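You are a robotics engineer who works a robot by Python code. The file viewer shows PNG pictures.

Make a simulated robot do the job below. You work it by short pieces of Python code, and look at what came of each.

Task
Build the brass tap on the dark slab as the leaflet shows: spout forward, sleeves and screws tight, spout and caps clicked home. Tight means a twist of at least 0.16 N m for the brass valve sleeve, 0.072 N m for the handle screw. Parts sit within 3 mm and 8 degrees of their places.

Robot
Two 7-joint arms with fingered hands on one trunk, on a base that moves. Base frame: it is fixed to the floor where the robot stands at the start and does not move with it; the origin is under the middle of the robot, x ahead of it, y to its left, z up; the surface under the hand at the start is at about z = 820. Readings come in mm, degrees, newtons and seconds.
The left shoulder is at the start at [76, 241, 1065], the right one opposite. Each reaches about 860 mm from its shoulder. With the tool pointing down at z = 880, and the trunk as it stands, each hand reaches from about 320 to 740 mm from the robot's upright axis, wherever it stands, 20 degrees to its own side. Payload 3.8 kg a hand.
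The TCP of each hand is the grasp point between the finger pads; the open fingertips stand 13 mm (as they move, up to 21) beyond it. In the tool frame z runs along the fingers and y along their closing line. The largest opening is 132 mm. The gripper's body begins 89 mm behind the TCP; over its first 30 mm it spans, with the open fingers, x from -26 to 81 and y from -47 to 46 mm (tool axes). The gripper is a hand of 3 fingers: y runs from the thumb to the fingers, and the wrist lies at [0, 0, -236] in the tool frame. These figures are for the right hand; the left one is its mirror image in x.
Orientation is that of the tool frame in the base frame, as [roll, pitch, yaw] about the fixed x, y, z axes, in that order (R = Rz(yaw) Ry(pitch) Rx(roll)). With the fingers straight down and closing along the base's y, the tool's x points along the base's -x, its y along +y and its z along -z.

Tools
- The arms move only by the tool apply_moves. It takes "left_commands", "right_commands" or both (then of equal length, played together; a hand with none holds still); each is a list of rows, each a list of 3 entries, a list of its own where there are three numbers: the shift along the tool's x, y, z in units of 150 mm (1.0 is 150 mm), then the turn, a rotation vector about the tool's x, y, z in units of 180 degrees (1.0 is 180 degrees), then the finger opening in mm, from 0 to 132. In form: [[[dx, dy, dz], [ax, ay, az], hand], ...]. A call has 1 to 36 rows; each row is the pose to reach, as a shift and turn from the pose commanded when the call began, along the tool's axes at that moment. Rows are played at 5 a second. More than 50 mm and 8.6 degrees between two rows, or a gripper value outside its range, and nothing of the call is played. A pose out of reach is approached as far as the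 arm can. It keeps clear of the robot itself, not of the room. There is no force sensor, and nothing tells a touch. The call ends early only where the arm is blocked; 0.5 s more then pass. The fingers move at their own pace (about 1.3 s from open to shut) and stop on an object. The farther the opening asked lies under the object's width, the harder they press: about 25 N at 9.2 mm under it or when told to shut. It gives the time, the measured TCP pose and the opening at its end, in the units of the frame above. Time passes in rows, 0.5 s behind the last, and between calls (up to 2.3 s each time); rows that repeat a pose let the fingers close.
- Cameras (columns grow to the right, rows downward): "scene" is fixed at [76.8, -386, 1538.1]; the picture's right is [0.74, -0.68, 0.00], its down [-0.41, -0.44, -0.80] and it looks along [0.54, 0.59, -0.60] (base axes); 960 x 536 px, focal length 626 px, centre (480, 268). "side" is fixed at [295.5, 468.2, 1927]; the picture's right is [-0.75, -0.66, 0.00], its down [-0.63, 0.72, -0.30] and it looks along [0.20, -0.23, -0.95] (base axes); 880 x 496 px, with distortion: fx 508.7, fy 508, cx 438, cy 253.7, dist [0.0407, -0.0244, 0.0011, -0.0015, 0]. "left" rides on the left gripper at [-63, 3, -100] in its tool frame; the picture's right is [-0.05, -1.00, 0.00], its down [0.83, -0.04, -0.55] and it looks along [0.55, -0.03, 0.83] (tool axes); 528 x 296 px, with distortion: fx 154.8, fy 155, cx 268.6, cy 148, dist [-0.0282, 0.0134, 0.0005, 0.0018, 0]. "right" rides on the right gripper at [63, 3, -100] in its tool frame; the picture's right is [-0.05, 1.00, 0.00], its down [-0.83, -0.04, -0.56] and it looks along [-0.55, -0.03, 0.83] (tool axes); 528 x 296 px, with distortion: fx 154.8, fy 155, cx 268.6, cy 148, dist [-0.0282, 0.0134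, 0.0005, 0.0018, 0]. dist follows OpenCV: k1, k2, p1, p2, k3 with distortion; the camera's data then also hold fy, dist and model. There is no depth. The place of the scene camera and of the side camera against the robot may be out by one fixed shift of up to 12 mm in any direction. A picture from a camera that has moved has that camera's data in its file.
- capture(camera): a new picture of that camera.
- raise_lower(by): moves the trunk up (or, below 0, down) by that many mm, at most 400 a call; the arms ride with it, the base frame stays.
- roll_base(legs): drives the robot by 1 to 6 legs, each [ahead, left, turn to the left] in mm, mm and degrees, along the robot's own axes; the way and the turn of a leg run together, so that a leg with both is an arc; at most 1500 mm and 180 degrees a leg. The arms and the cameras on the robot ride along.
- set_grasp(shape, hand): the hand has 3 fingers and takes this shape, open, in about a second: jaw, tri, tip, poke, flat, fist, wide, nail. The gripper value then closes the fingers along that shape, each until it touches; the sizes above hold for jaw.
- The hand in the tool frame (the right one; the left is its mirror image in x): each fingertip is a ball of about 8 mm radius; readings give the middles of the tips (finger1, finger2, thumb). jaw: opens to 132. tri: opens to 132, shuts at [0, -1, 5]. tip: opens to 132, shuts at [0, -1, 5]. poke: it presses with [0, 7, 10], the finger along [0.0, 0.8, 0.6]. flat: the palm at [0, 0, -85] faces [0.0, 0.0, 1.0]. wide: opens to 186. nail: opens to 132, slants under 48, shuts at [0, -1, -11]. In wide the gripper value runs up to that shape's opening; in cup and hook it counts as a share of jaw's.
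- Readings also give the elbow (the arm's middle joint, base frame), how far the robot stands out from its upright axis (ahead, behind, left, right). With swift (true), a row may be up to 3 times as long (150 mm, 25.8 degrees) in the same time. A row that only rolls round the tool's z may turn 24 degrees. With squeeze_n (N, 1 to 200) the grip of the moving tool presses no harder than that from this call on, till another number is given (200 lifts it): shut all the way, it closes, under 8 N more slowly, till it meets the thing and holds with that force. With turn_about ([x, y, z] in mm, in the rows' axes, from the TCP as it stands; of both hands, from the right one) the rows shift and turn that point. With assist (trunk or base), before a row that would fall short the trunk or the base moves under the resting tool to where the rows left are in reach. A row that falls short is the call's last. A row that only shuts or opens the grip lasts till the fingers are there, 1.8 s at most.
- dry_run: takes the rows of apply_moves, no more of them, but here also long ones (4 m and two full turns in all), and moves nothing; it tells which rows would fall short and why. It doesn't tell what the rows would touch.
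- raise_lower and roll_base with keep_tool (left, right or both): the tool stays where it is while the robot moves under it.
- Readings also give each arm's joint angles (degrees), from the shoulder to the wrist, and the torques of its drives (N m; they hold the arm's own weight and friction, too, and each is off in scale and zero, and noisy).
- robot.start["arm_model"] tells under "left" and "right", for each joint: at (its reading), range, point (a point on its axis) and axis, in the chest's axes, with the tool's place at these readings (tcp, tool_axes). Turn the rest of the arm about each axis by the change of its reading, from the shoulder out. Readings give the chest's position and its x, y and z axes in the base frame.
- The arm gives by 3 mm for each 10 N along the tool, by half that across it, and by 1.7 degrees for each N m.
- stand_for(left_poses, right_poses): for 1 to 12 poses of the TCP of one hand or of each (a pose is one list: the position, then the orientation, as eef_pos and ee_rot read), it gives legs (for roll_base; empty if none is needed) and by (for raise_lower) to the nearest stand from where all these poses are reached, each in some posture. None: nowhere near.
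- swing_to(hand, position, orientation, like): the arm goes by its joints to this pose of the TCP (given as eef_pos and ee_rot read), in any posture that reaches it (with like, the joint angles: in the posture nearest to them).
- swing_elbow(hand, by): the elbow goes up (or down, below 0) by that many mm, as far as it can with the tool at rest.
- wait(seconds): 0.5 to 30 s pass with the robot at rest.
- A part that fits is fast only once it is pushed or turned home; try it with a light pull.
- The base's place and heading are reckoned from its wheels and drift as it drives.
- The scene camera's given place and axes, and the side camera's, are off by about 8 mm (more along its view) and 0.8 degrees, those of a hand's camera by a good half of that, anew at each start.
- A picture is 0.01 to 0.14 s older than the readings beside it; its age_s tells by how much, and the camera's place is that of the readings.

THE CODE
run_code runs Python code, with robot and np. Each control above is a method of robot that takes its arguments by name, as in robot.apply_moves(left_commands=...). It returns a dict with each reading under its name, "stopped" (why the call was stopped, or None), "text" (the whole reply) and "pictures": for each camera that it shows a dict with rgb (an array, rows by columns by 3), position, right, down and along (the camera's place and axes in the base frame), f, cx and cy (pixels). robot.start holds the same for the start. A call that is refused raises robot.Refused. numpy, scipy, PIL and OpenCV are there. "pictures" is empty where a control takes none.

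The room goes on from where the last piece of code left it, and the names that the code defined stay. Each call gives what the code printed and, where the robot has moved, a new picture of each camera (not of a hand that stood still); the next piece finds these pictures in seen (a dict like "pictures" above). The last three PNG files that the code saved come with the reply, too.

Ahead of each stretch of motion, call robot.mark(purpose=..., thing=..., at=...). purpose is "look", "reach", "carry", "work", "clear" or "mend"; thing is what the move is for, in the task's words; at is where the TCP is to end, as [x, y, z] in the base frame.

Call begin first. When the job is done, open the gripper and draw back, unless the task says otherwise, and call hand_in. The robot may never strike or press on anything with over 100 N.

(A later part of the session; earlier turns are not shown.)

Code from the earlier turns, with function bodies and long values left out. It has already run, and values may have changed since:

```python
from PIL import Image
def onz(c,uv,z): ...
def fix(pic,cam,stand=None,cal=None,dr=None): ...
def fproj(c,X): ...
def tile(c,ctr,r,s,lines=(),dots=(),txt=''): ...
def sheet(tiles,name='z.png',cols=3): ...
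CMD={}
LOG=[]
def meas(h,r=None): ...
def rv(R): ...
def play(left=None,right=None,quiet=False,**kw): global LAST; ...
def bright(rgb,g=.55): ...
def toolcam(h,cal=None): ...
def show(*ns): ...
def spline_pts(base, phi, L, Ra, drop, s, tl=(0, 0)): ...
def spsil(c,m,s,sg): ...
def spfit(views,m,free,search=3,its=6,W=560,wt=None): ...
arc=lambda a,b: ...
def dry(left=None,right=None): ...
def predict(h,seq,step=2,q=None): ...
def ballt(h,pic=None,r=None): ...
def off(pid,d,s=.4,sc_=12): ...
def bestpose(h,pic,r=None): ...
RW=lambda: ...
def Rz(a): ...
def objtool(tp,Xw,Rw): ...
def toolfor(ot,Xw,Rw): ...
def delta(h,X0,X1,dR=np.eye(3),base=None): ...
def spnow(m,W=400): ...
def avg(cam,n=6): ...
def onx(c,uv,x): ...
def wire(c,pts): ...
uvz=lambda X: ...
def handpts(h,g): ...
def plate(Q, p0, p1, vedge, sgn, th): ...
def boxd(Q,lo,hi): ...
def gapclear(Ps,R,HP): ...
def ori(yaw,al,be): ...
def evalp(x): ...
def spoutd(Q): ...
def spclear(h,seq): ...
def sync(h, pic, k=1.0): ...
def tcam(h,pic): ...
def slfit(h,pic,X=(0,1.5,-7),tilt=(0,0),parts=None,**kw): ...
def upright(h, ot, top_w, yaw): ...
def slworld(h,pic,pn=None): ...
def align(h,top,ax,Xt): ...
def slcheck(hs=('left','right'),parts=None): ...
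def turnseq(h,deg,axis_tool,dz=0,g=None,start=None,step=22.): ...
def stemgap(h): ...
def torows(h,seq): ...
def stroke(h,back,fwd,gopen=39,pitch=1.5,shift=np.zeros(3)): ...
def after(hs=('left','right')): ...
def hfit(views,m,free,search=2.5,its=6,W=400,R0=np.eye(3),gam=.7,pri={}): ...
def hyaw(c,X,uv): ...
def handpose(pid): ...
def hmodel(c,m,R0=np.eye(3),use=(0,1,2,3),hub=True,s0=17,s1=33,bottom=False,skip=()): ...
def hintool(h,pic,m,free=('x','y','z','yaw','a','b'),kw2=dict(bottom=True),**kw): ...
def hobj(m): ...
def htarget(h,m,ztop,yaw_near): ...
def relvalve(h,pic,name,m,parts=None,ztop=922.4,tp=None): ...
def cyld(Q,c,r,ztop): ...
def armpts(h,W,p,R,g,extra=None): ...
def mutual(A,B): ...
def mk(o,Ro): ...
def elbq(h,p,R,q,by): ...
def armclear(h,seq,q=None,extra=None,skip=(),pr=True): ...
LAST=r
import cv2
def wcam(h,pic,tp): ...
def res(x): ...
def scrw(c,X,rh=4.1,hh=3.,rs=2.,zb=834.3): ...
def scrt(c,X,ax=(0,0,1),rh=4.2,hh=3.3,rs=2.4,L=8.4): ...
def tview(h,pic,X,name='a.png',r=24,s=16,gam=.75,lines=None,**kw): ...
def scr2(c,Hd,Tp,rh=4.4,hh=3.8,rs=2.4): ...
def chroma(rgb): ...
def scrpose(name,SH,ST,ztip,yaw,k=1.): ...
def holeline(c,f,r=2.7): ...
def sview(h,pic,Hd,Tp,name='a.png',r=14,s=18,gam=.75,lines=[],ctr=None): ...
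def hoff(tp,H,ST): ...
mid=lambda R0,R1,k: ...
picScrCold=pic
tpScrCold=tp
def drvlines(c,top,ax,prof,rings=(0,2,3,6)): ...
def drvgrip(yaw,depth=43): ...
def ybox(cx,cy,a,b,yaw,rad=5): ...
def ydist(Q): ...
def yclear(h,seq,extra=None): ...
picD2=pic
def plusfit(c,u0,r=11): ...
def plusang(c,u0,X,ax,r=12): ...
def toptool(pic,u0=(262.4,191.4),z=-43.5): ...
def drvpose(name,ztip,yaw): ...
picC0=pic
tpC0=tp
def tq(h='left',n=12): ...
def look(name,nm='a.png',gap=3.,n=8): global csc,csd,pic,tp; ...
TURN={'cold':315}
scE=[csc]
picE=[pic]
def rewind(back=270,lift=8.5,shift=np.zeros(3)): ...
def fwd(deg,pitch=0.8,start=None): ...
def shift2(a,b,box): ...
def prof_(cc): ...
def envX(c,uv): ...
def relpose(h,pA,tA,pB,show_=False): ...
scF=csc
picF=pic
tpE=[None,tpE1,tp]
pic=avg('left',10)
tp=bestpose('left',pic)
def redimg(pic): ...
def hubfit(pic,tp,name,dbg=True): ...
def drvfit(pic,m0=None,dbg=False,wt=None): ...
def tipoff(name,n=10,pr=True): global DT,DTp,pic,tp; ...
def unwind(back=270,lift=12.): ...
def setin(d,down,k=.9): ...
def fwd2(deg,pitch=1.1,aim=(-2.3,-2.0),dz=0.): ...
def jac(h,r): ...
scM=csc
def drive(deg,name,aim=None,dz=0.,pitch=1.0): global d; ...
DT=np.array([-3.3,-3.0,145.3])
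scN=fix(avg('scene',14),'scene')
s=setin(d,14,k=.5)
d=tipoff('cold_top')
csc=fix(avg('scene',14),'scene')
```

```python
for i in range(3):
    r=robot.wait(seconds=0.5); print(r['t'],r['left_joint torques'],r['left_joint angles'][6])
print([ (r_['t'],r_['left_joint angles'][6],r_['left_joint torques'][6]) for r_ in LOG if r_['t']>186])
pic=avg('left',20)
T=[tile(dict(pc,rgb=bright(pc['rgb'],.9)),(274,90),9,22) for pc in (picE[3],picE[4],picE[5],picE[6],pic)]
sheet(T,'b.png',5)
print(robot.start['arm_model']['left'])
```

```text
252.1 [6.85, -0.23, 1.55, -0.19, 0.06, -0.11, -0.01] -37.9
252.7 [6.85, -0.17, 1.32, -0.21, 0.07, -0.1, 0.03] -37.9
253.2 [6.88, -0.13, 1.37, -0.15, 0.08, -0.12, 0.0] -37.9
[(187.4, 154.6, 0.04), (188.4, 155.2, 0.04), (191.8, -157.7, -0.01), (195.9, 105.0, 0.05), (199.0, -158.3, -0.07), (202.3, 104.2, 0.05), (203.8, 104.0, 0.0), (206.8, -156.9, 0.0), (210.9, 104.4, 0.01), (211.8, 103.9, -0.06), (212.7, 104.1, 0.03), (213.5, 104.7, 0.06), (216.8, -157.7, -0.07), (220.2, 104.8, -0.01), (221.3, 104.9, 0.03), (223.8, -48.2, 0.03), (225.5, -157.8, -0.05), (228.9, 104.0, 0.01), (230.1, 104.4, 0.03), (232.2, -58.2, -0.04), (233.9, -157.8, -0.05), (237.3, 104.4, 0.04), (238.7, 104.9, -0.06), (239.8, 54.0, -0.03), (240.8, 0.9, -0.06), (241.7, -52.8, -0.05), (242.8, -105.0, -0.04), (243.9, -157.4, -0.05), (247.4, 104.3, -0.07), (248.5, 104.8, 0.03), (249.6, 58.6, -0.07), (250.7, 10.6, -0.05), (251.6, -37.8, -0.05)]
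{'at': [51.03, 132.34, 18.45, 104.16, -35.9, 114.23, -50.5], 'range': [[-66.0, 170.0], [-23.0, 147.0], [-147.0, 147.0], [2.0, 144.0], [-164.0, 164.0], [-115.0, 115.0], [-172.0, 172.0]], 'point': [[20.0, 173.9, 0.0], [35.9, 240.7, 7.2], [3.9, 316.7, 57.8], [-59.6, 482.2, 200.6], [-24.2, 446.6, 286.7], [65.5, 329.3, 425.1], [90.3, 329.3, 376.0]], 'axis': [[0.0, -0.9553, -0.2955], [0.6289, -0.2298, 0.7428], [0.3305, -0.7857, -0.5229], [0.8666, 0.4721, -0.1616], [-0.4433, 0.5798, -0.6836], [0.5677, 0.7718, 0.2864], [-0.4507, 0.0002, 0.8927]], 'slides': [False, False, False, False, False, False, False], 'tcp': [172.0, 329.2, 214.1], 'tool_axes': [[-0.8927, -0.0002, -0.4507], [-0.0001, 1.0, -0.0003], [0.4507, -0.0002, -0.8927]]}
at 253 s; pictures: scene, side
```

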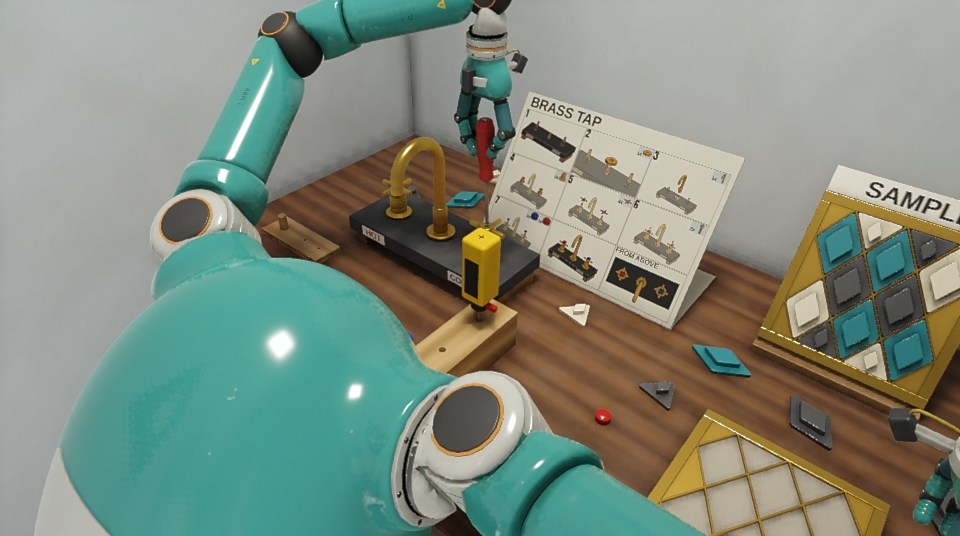

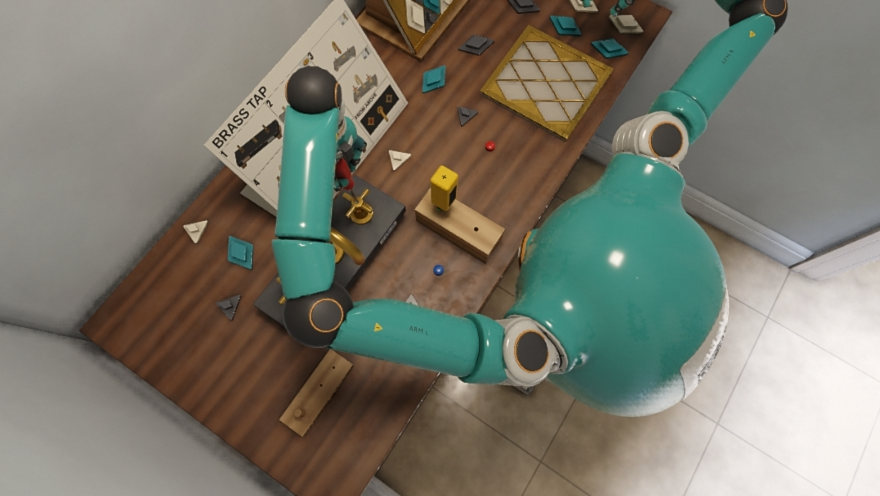

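```python
d=tipoff('cold_top',10); picP0=pic; tpP0=tp
p,R=CMD['left']; sh=R@np.array([-1.6,-2.2,0])
robot.mark(purpose='work',thing='tighten the cold handle screw',at=(p+[0,0,-5]).tolist())
r=play(left=[(p+np.r_[sh[:2]*k,-5*k],R,0) for k in (.5,1)])
d=tipoff('cold_top',8)
t=drive(40,'cold_top',aim=np.array([-3,-3.]),pitch=.8)
csc=fix(avg('scene',14),'scene'); print(*prof_(csc))
sheet([tile(dict(cc,rgb=bright(cc['rgb'],.8)),(487,223),8,22) for cc in (scE[6],csc)]+[tile(dict(pc,rgb=bright(pc['rgb'],.8)),(263,190),17,10.7) for pc in (picP0,pic)],'b.png',4)
```

```text
tip [ -5.04  -4.34 145.3 ] top [ -0.96   5.16 -44.  ] hub [ -3.09  -4.97 144.88] offset world [-1.97 -0.61  0.41]
left t=253.9 p=[ 701.5  265.1 1092. ] err=[-0.4  -1.69 13.52] rerr=[0.09, -0.7, 0.3] w=19.4 elb=[511.3, 477.5, 1241.5]
   q=[141.4, 61.0, -80.8, 85.9, -63.5, 104.1, -37.5] tips=[[-11.8, 20.3, 5.3], [12.5, 12.9, 3.3], [-0.1, -16.3, 2.6]]
   tq=[3.37, -1.68, -1.26, 0.75, 0.17, -0.2, 0.03]
tip [ -4.69  -1.44 145.3 ] top [ -0.43   3.99 -44.  ] hub [ -2.25  -1.88 144.7 ] offset world [-2.45 -0.41  0.57]
turn 2125 q7 -76.9 tq [2.64, -0.52, -1.28, 1.31, 0.39, 0.03, 0.01] z 1091.2 errz 12.8 w 19.8 None
tip [ -1.52  -1.23 145.3 ] top [ -1.82   4.04 -44.  ] hub [ -0.06  -2.25 144.1 ] offset world [-1.78  0.18  1.18]
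[ 75.  81.  74.  57.  62.  82.  59.  42.  74.  99. 169. 111.] [57. 64. 58. 42. 48. 68. 40. 12. 30. 41. 98. 26.]
at 255 s; pictures: scene, left, side, b.png
```

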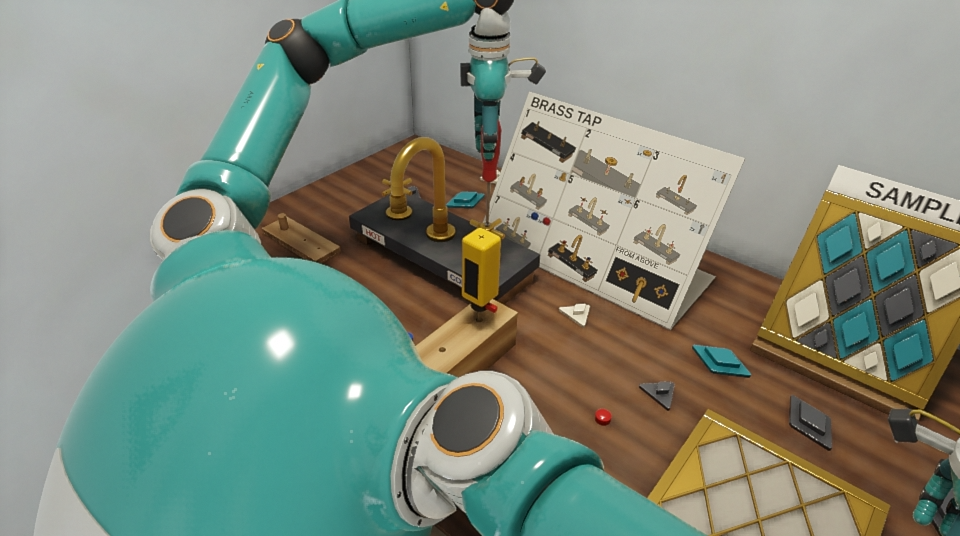

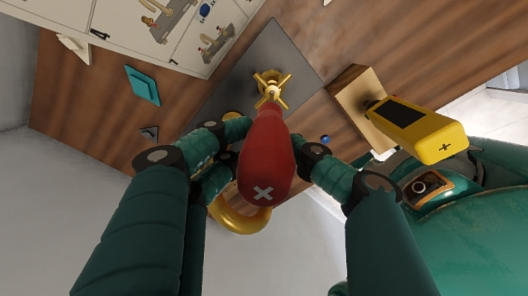

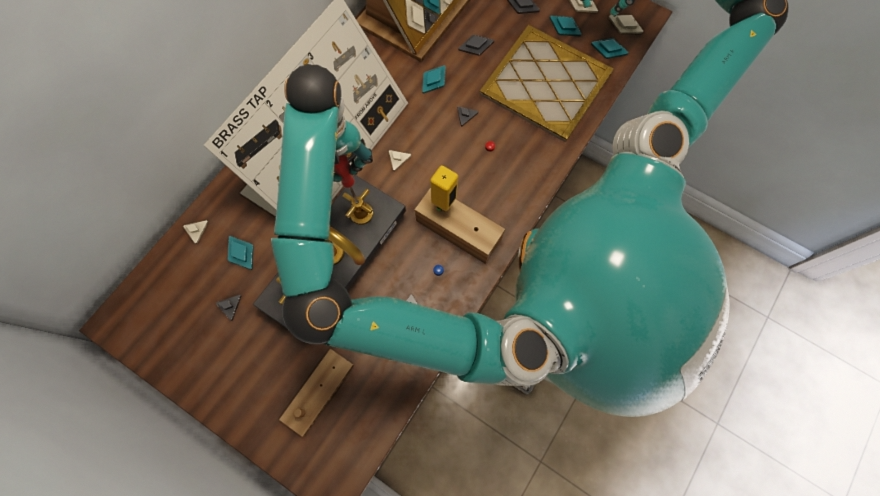

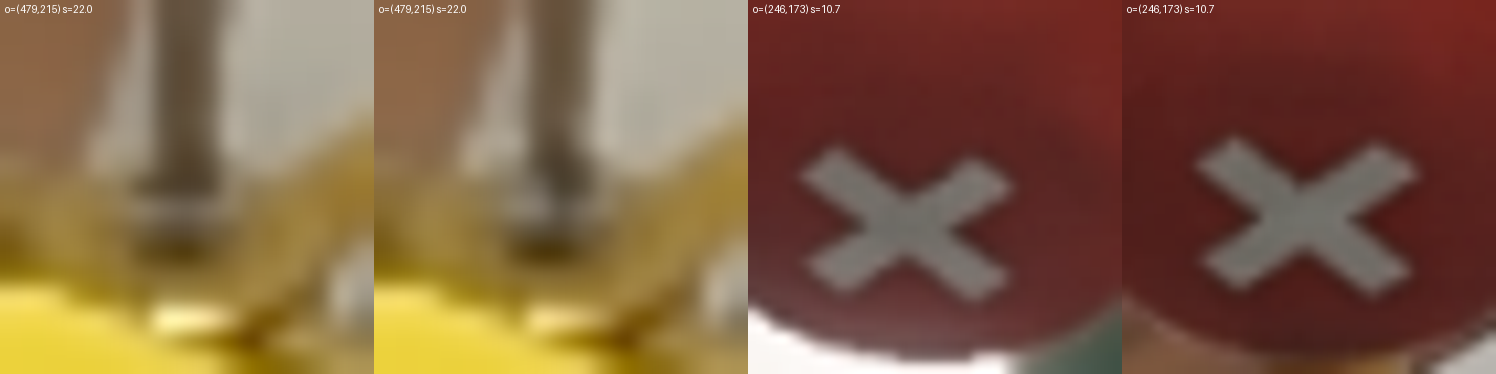

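```python
def slow(deg,n,aim=None):
    p,R=CMD['left']; a=np.r_[DT[:2] if aim is None else aim,0]; c0=p+R@a
    s=[(c0-R@Rz(deg*k/n)@a,R@Rz(deg*k/n),0) for k in range(1,n+1)]
    r=play(left=s,quiet=True); e=rv(meas('left')[1]@CMD['left'][1].T)
    print('t',r['t'],'q7',r['left_joint angles'][6],'tq',r['left_joint torques'],'rerr',e,'w',r['left_width'],r['left_fingertips']); return r
def markang(pic):
    c=tcam('left',pic); I=pic['rgb'].astype(float); w=np.clip((I[...,1]+I[...,2])/(2*I[...,0]+1)-.55,0,.3); u=np.array([263.,192.]); yy,xx=np.mgrid[:296,:528]
    for it in range(3): mk_=((xx-u[0])/13.5)**2+((yy-u[1])/10.5)**2<1; u=np.array([(w*mk_*xx).sum(),(w*mk_*yy).sum()])/(w*mk_).sum()
    idx=np.argwhere(mk_&(w>0)); Q=np.array([onz(c,(x,y),-44)[:2] for y,x in idx]); ww=w[idx[:,0],idx[:,1]]; z=Q[:,0]+1j*Q[:,1]; z-=(z*ww).sum()/ww.sum(); z=z*(np.abs(z)<6.2)
    return round(np.degrees(np.angle((ww*z**4).sum()))/4%90,1)
print([markang(pc) for pc in [picD2,picC0]+picE+[picP0,pic]])
robot.mark(purpose='work',thing='tighten the cold handle screw',at=CMD['left'][0].tolist())
r=slow(9,3,aim=(-1.5,-2)); print(markang(avg('left',6)))
r=slow(9,3,aim=(-1.5,-2)); print(markang(avg('left',6)))
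```

```text
[np.float64(44.2), np.float64(44.2), np.float64(43.7), np.float64(44.2), np.float64(44.0), np.float64(45.0), np.float64(43.7), np.float64(43.7), np.float64(44.5), np.float64(45.0), np.float64(44.0)]
t 255.7 q7 -86.3 tq [2.75, -0.38, -1.36, 1.35, 0.23, 0.02, -0.06] rerr [-0.57 -0.87  0.2 ] w 19.8 [[-11.8, 20.3, 5.3], [12.5, 12.9, 3.3], [-0.1, -16.3, 2.6]]
44.6
t 256.6 q7 -95.6 tq [3.29, -0.34, -1.34, 1.36, 0.24, 0.01, -0.02] rerr [-0.56 -0.81  0.5 ] w 19.8 [[-11.8, 20.3, 5.3], [12.5, 12.9, 3.3], [-0.1, -16.3, 2.6]]
44.1
at 257 s; pictures: scene, left, side
```

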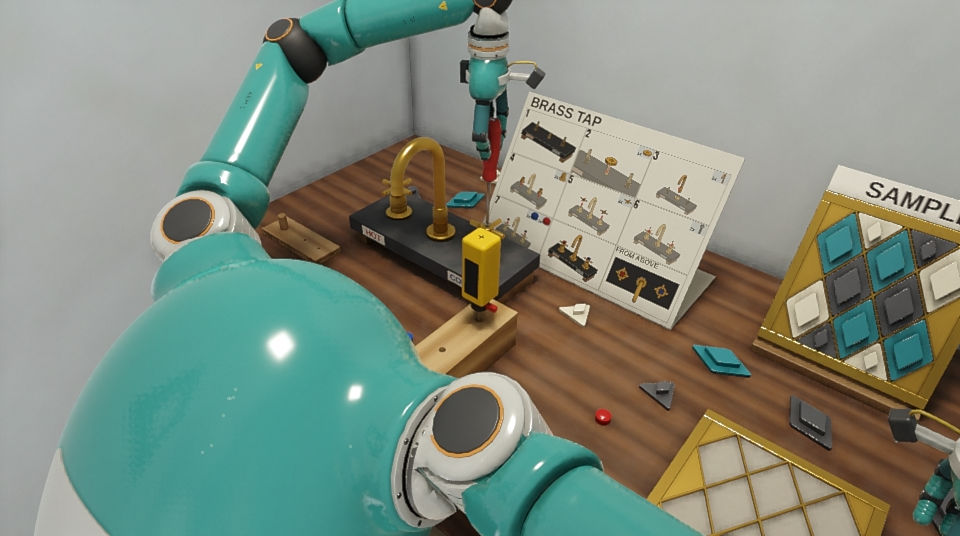

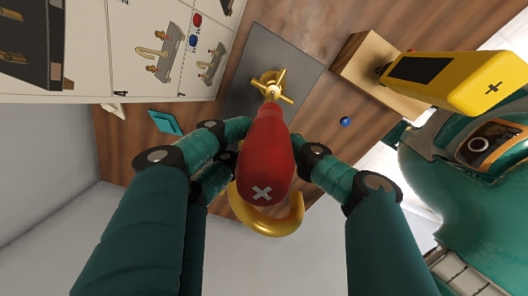

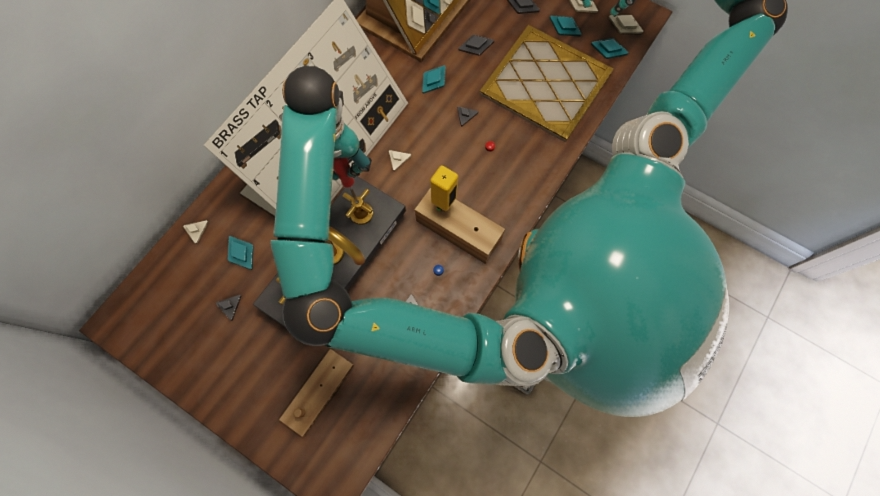

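```python
TURN['cold']+=18
d=tipoff('cold_top',6)
robot.mark(purpose='work',thing='tighten the cold handle screw',at=CMD['left'][0].tolist())
t=drive(62,'cold_top',aim=np.array([-2.,-2.]),pitch=.8)
d=tipoff('cold_top',14); picE.append(pic); tpE.append(tp); csc=fix(avg('scene',14),'scene'); scE.append(csc); print(*prof_(csc))
x=relpose('left',picE[6],tpE[6],picE[7]); print(shift2(picE[6],picE[7],(255,96,290,116)),shift2(picE[6],picE[7],(248,178,280,208)))
if t>-.1:
    p,R=CMD['left']; DT=np.array([-2.,-2.,145.3]); L=20.5
    s=[(p+[0,0,L*k],R,0) for k in (.3,.65,1)]+turnseq('left',-270,DT,0,0,start=(p+[0,0,L],R),step=23.5)
    robot.mark(purpose='work',thing='lift the screwdriver out of the cold screw and wind back',at=s[-1][0].tolist())
    r=play(left=s)
    d=tipoff('cold_top',16)
    scO=fix(avg('scene',20),'scene')
    for cc in (scM,scN,scO): print(*prof_(cc))
    sheet([tile(dict(cc,rgb=bright(cc['rgb'],.8)),(487,223),8,22) for cc in (scF,scM,scN,scO,scE[6],scE[7])]+[tile(dict(pic,rgb=bright(pic['rgb'],.9)),(273,89),8,22)],'b.png',4)
```

```text
tip [ -1.45  -3.06 145.3 ] top [ -1.82   4.59 -44.  ] hub [ -0.43  -3.24 143.32] offset world [-0.72  0.79  1.96]
turn 2205 q7 -157.1 tq [3.02, -0.05, -1.29, 1.05, -0.09, 0.23, 0.03] z 1090.8 errz 12.5 w 19.7 None
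tip [ -2.43  -4.72 145.3 ] top [ -1.47   5.34 -44.  ] hub [ -1.66  -4.51 143.24] offset world [0.55 0.57 2.06]
tip [ -2.53  -4.72 145.3 ] top [ -1.47   5.32 -44.  ] hub [ -1.67  -4.51 143.24] offset world [0.6  0.64 2.06]
[ 79.  81.  73.  58.  71.  93.  69.  46.  76. 108. 197. 118.] [ 60.  62.  55.  42.  56.  77.  47.  14.  32.  53. 130.  36.]
126 feat; d [-1.26 -2.42 -1.28 -0.41 -0.18 -0.51] sd [0.12 0.08 0.07 0.01 0.03 0.02] res 0.089
(array([-0.08,  1.1 ], dtype=float32), 0.9956430194549849) (array([-2.6 , -0.47], dtype=float32), 0.9461559393795449)
left t=261.7 p=[ 706.4  262.1 1099.6] err=[ 1.09 -0.2   0.85] rerr=[0.19, 0.12, -0.0] w=18.9 elb=[481.8, 454.6, 1296.3]
   q=[157.2, 58.6, -105.7, 82.7, -51.2, 94.5, 104.1] tips=[[-11.8, 20.3, 5.3], [12.5, 12.9, 3.3], [0.2, -16.1, 3.2]]
   tq=[12.71, 0.41, 5.25, -3.4, 0.06, 0.15, -0.05]
tip [ -1.4   -5.26 145.3 ] top [ -3.5    5.75 -44.  ] hub [ -1.43  -0.75 151.62] offset world [-2.37 -3.84 -6.32]
[ 89. 111. 126.  79.  69. 103.  77.  67.  64.  95. 174. 113.] [ 75.  98. 115.  70.  61.  93.  61.  41.  24.  39. 103.  27.]
[ 65.  79. 110.  87.  73.  89.  67.  46.  72.  98. 173. 113.] [ 50.  65.  96.  74.  61.  77.  48.  17.  29.  40. 101.  27.]
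[103. 136. 139.  98.  57.  94.  64.  45.  71.  96. 165. 112.] [ 90. 123. 125.  83.  44.  81.  46.  15.  28.  38.  94.  26.]
at 262 s; pictures: scene, left, side, b.png
```

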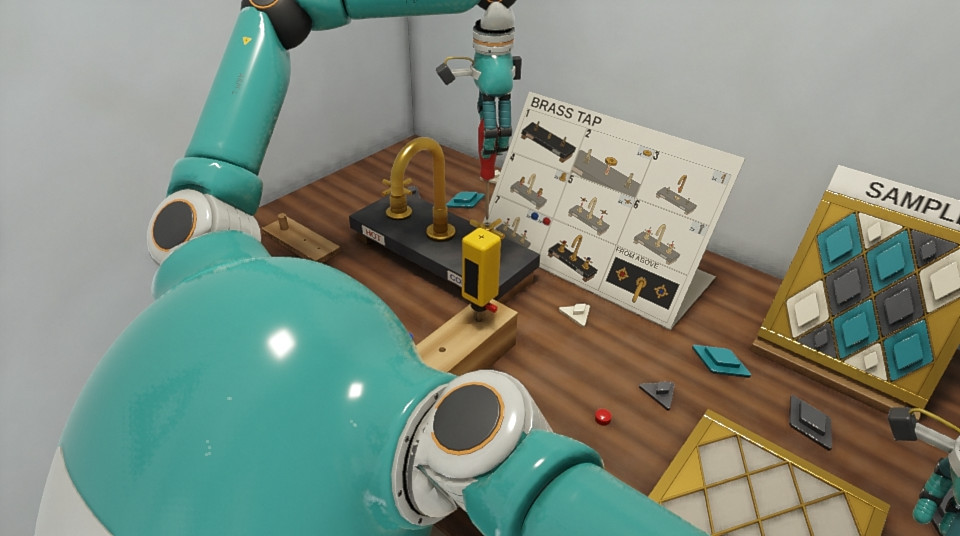

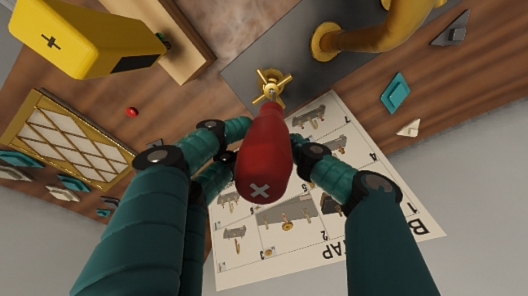

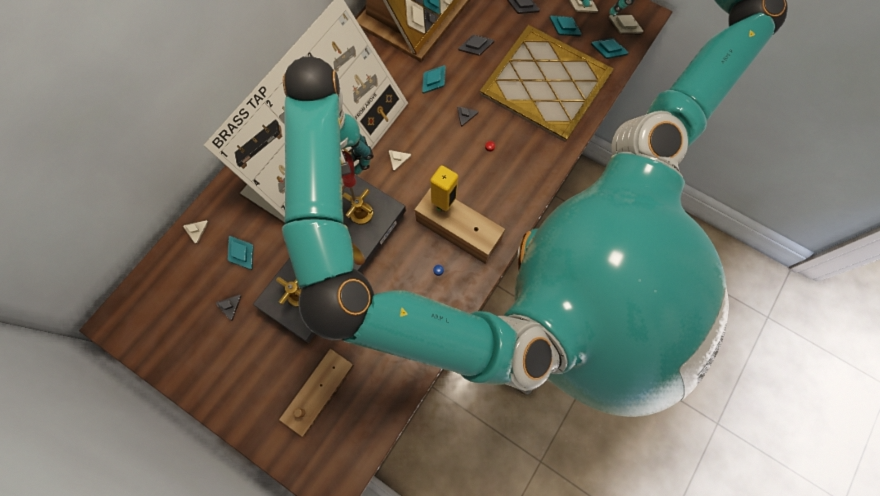

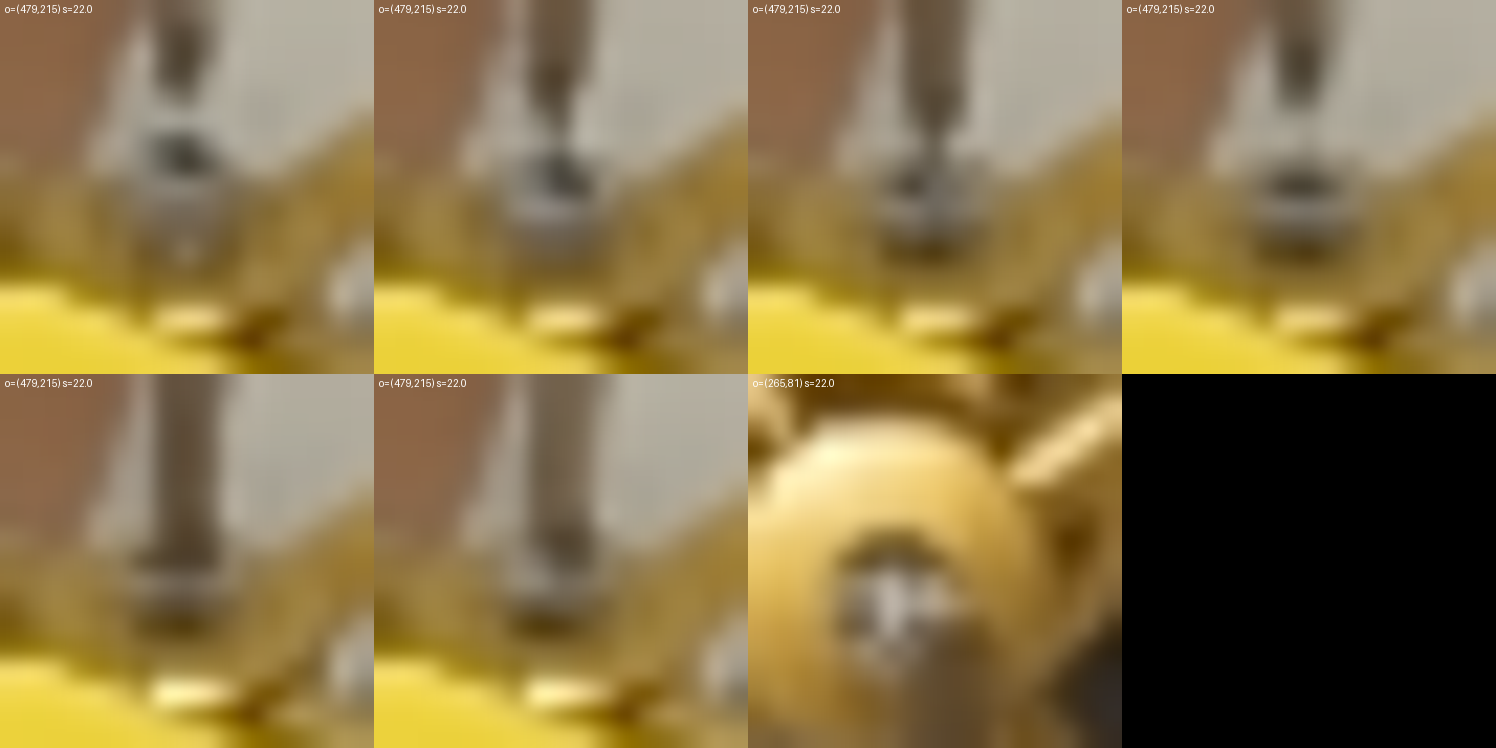

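```python
picO=pic; tpO=tp
s=turnseq('left',-45,np.array([-1.4,-0.8,145.3]),0,0,step=23.)
robot.mark(purpose='work',thing='wind the screwdriver back over the cold screw',at=s[-1][0].tolist())
r=play(left=s)
d=tipoff('cold_top',24); picQ=pic; tpQ=tp
def headview(pc,t_,name,z=951.5,R_=7.,n=360,world=True):
    # the screw head seen from above, in slab axes (up = away from the robot)
    o,Ro=hubfit(pc,t_,name,dbg=False); c=tcam('left',pc); a=np.linspace(R_,-R_,n); A,B=np.meshgrid(a,a,indexing='ij')
    X=o+Ro[:,2]*(z-947.4)+A.reshape(-1,1)*(Ro@[0,-1,0])+B.reshape(-1,1)*Ro[:,0]; uv=fproj(c,X).astype(np.float32).reshape(n,n,2)
    return Image.fromarray(bright(cv2.remap(pc['rgb'],uv[...,0],uv[...,1],cv2.INTER_LANCZOS4),.9))
sheet([headview(picScrCold,tpScrCold,'cold_top',954),headview(picC0,tpC0,'cold_top',954),headview(picO,tpO,'cold_top'),headview(picQ,tpQ,'cold_top')]+[tile(dict(pc,rgb=bright(pc['rgb'],.9)),(272,89),8,21) for pc in (picC0,picF,picO,picQ)],'b.png',4)
```

```text
left t=262.6 p=[ 706.7  262.6 1099.8] err=[ 0.62 -0.67  1.05] rerr=[0.05, 0.22, 0.4] w=18.9 elb=[477.4, 451.0, 1302.0]
   q=[159.2, 58.1, -109.3, 82.4, -49.3, 93.1, 148.0] tips=[[-11.8, 20.3, 5.3], [12.5, 12.9, 3.3], [0.2, -16.1, 3.2]]
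   tq=[12.6, 0.67, 4.8, -3.57, -0.03, -0.01, 0.03]
tip [ -1.52  -5.24 145.3 ] top [ -3.55   5.71 -44.  ] hub [ -0.61  -1.24 152.5 ] offset world [ 1.86 -3.64 -7.21]
at 263 s; pictures: scene, left, side, b.png
```

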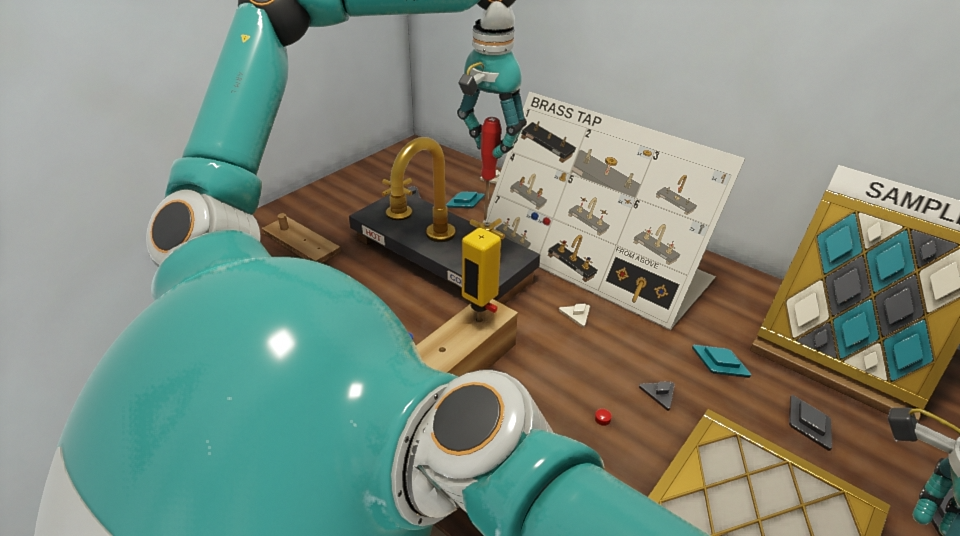

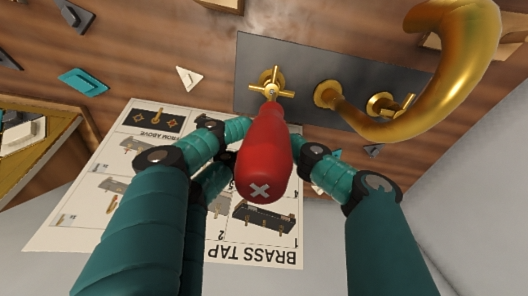

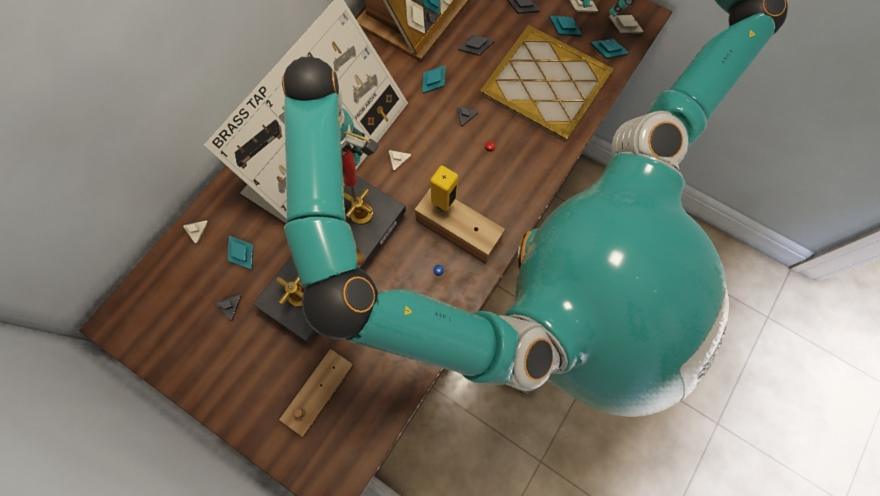

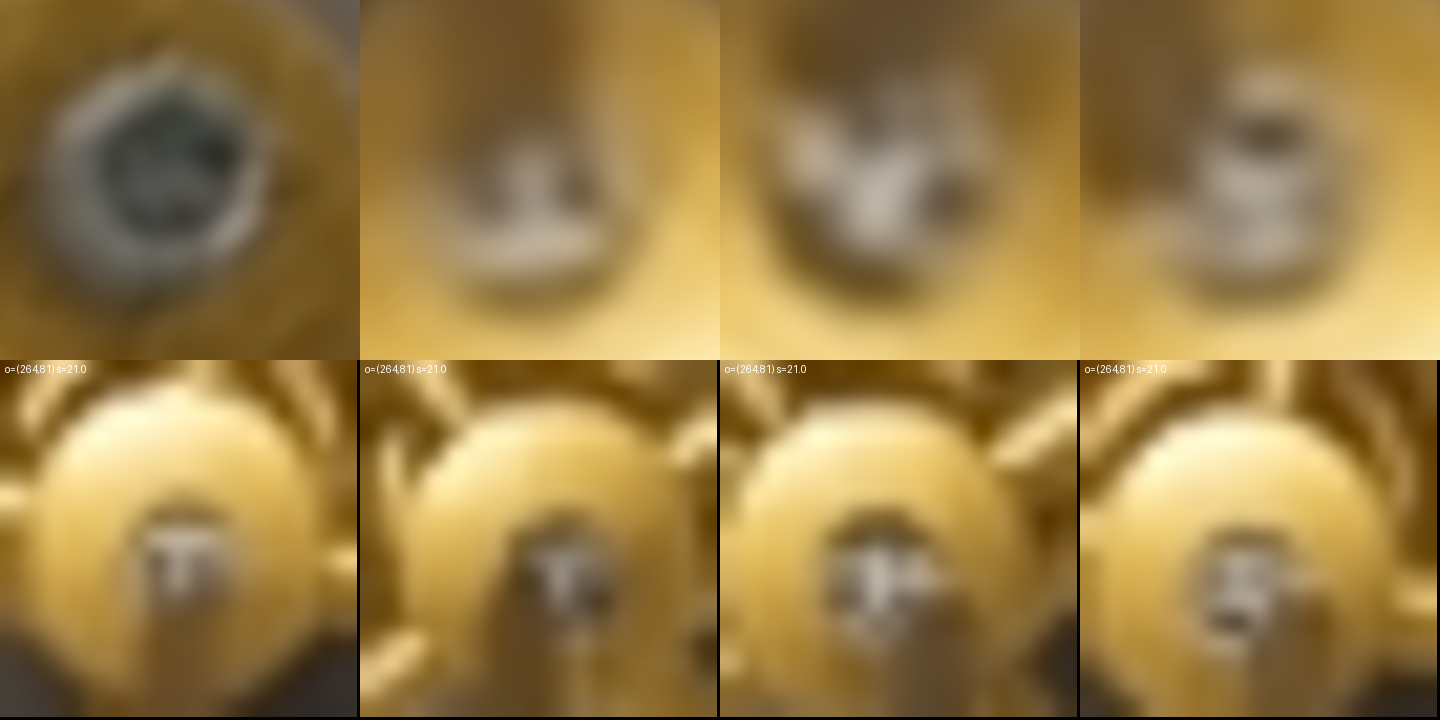

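```python
import inspect
d=tipoff('cold_top',8)
p,R=CMD['left']; sh=np.r_[d[:2]*.9,0]
robot.mark(purpose='work',thing='handle screw (cold): last firm turn',at=list(map(float,p+sh-[0,0,22])))
s=[(p+sh*a-[0,0,z],R,0) for a,z in ((.8,.3),(1,1.5),(1,5),(1,10),(1,16),(1,20),(1,22))]
r=play(left=s,quiet=True)
print(r['left_eef_pos'],r['left_joint torques'],'F',(12.9-r['left_joint torques'][0])/.44,r['left_width'],r['stopped'])
d=tipoff('cold_top',8); look('cold_top','a.png',gap=0)
```

```text
tip [ -1.55  -5.29 145.3 ] top [ -3.55   5.71 -44.  ] hub [ -0.6   -1.24 152.5 ] offset world [ 1.91 -3.67 -7.21]
[708.6, 255.9, 1090.1] [0.96, -1.99, -2.11, 1.52, -0.32, 0.53, -0.01] F 27.13636363636364 20.0 None
tip [ -3.76  -9.87 145.3 ] top [ -1.04   8.71 -44.  ] hub [ -2.9   -9.64 143.1 ] offset world [0.87 0.01 2.21]
handle in tool [ -2.31 -10.15 143.1 ] tip z 945.19
at 264 s; pictures: scene, left, side, a.png
```

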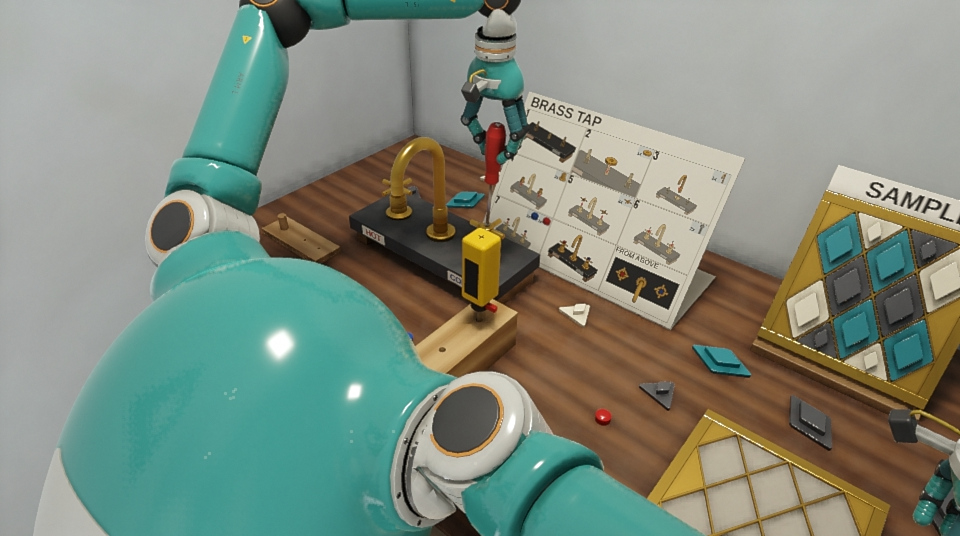

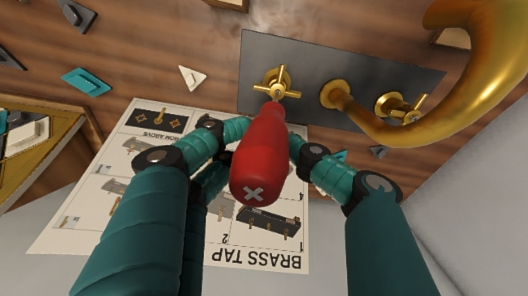

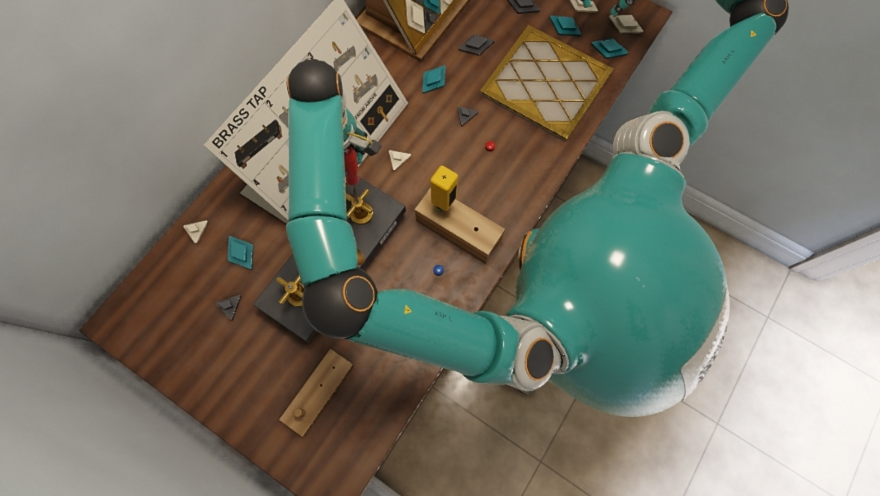

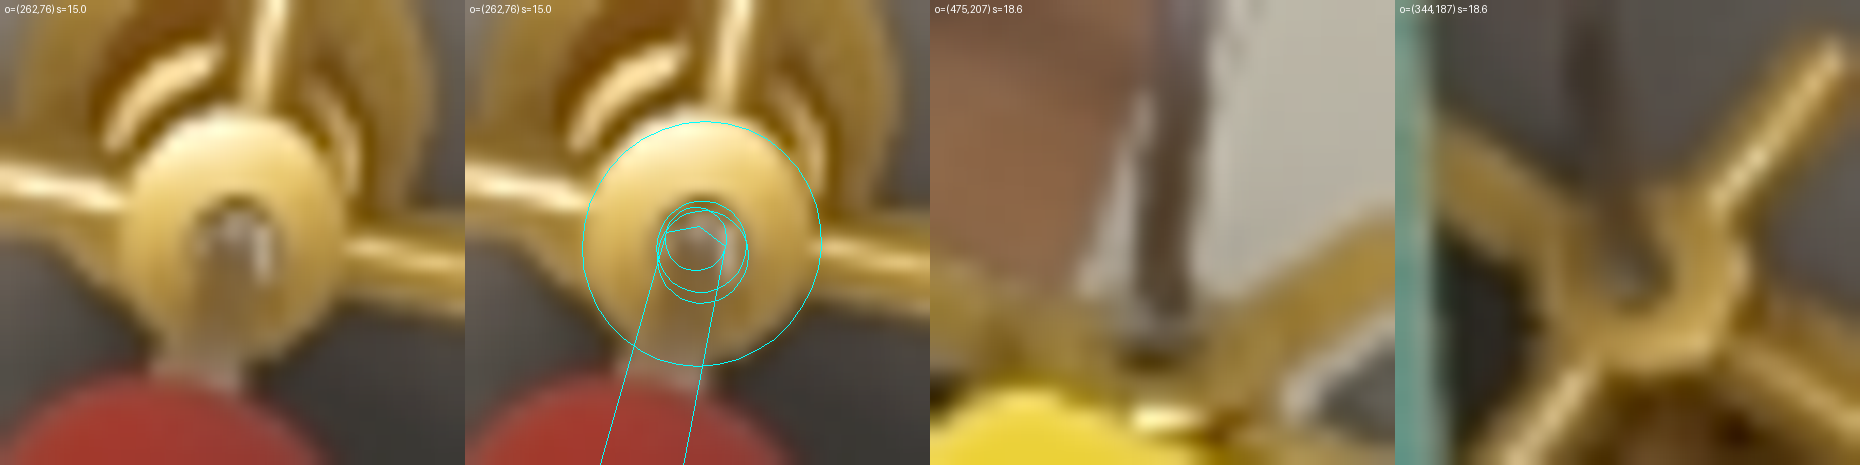

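```python
p,R=CMD['left']
a0=np.r_[DT[:2],0]; a1=np.array([-.5,-2.,0]); c0=p+R@a0
s=[]
for k,(f,ang) in enumerate([(.35,0),(.7,3),(.9,10),(1,20),(1,32),(1,44),(1,56),(1,66),(1,70)]):
    a=a0+(a1-a0)*f; Rk=R@Rz(ang); s.append((c0-Rk@a-[0,0,1.*f],Rk,0))
r=play(left=s,quiet=True); TURN['cold']+=70
print(r['left_eef_pos'],CMD['left'][0],r['left_joint torques'],'F',(12.9-r['left_joint torques'][0])/.44,r['left_width'],r['stopped'],r['left_joint angles'])
d=tipoff('cold_top',8); look('cold_top','a.png',gap=0)
```

```text
[700.3, 264.5, 1089.5] [ 700.38  267.1  1075.75] [2.19, -1.33, -1.6, 1.0, -0.68, -0.17, -0.03] F 24.340909090909093 20.7 None [151.3, 61.7, -96.7, 86.3, -56.0, 96.3, 83.3]
tip [ -0.2   -5.07 145.3 ] top [ -2.39   6.52 -44.  ] hub [  1.37  -4.37 142.11] offset world [ 0.28 -1.65  3.21]
handle in tool [  1.24  -3.68 142.11] tip z 944.19
at 267 s; pictures: scene, left, side, a.png
```

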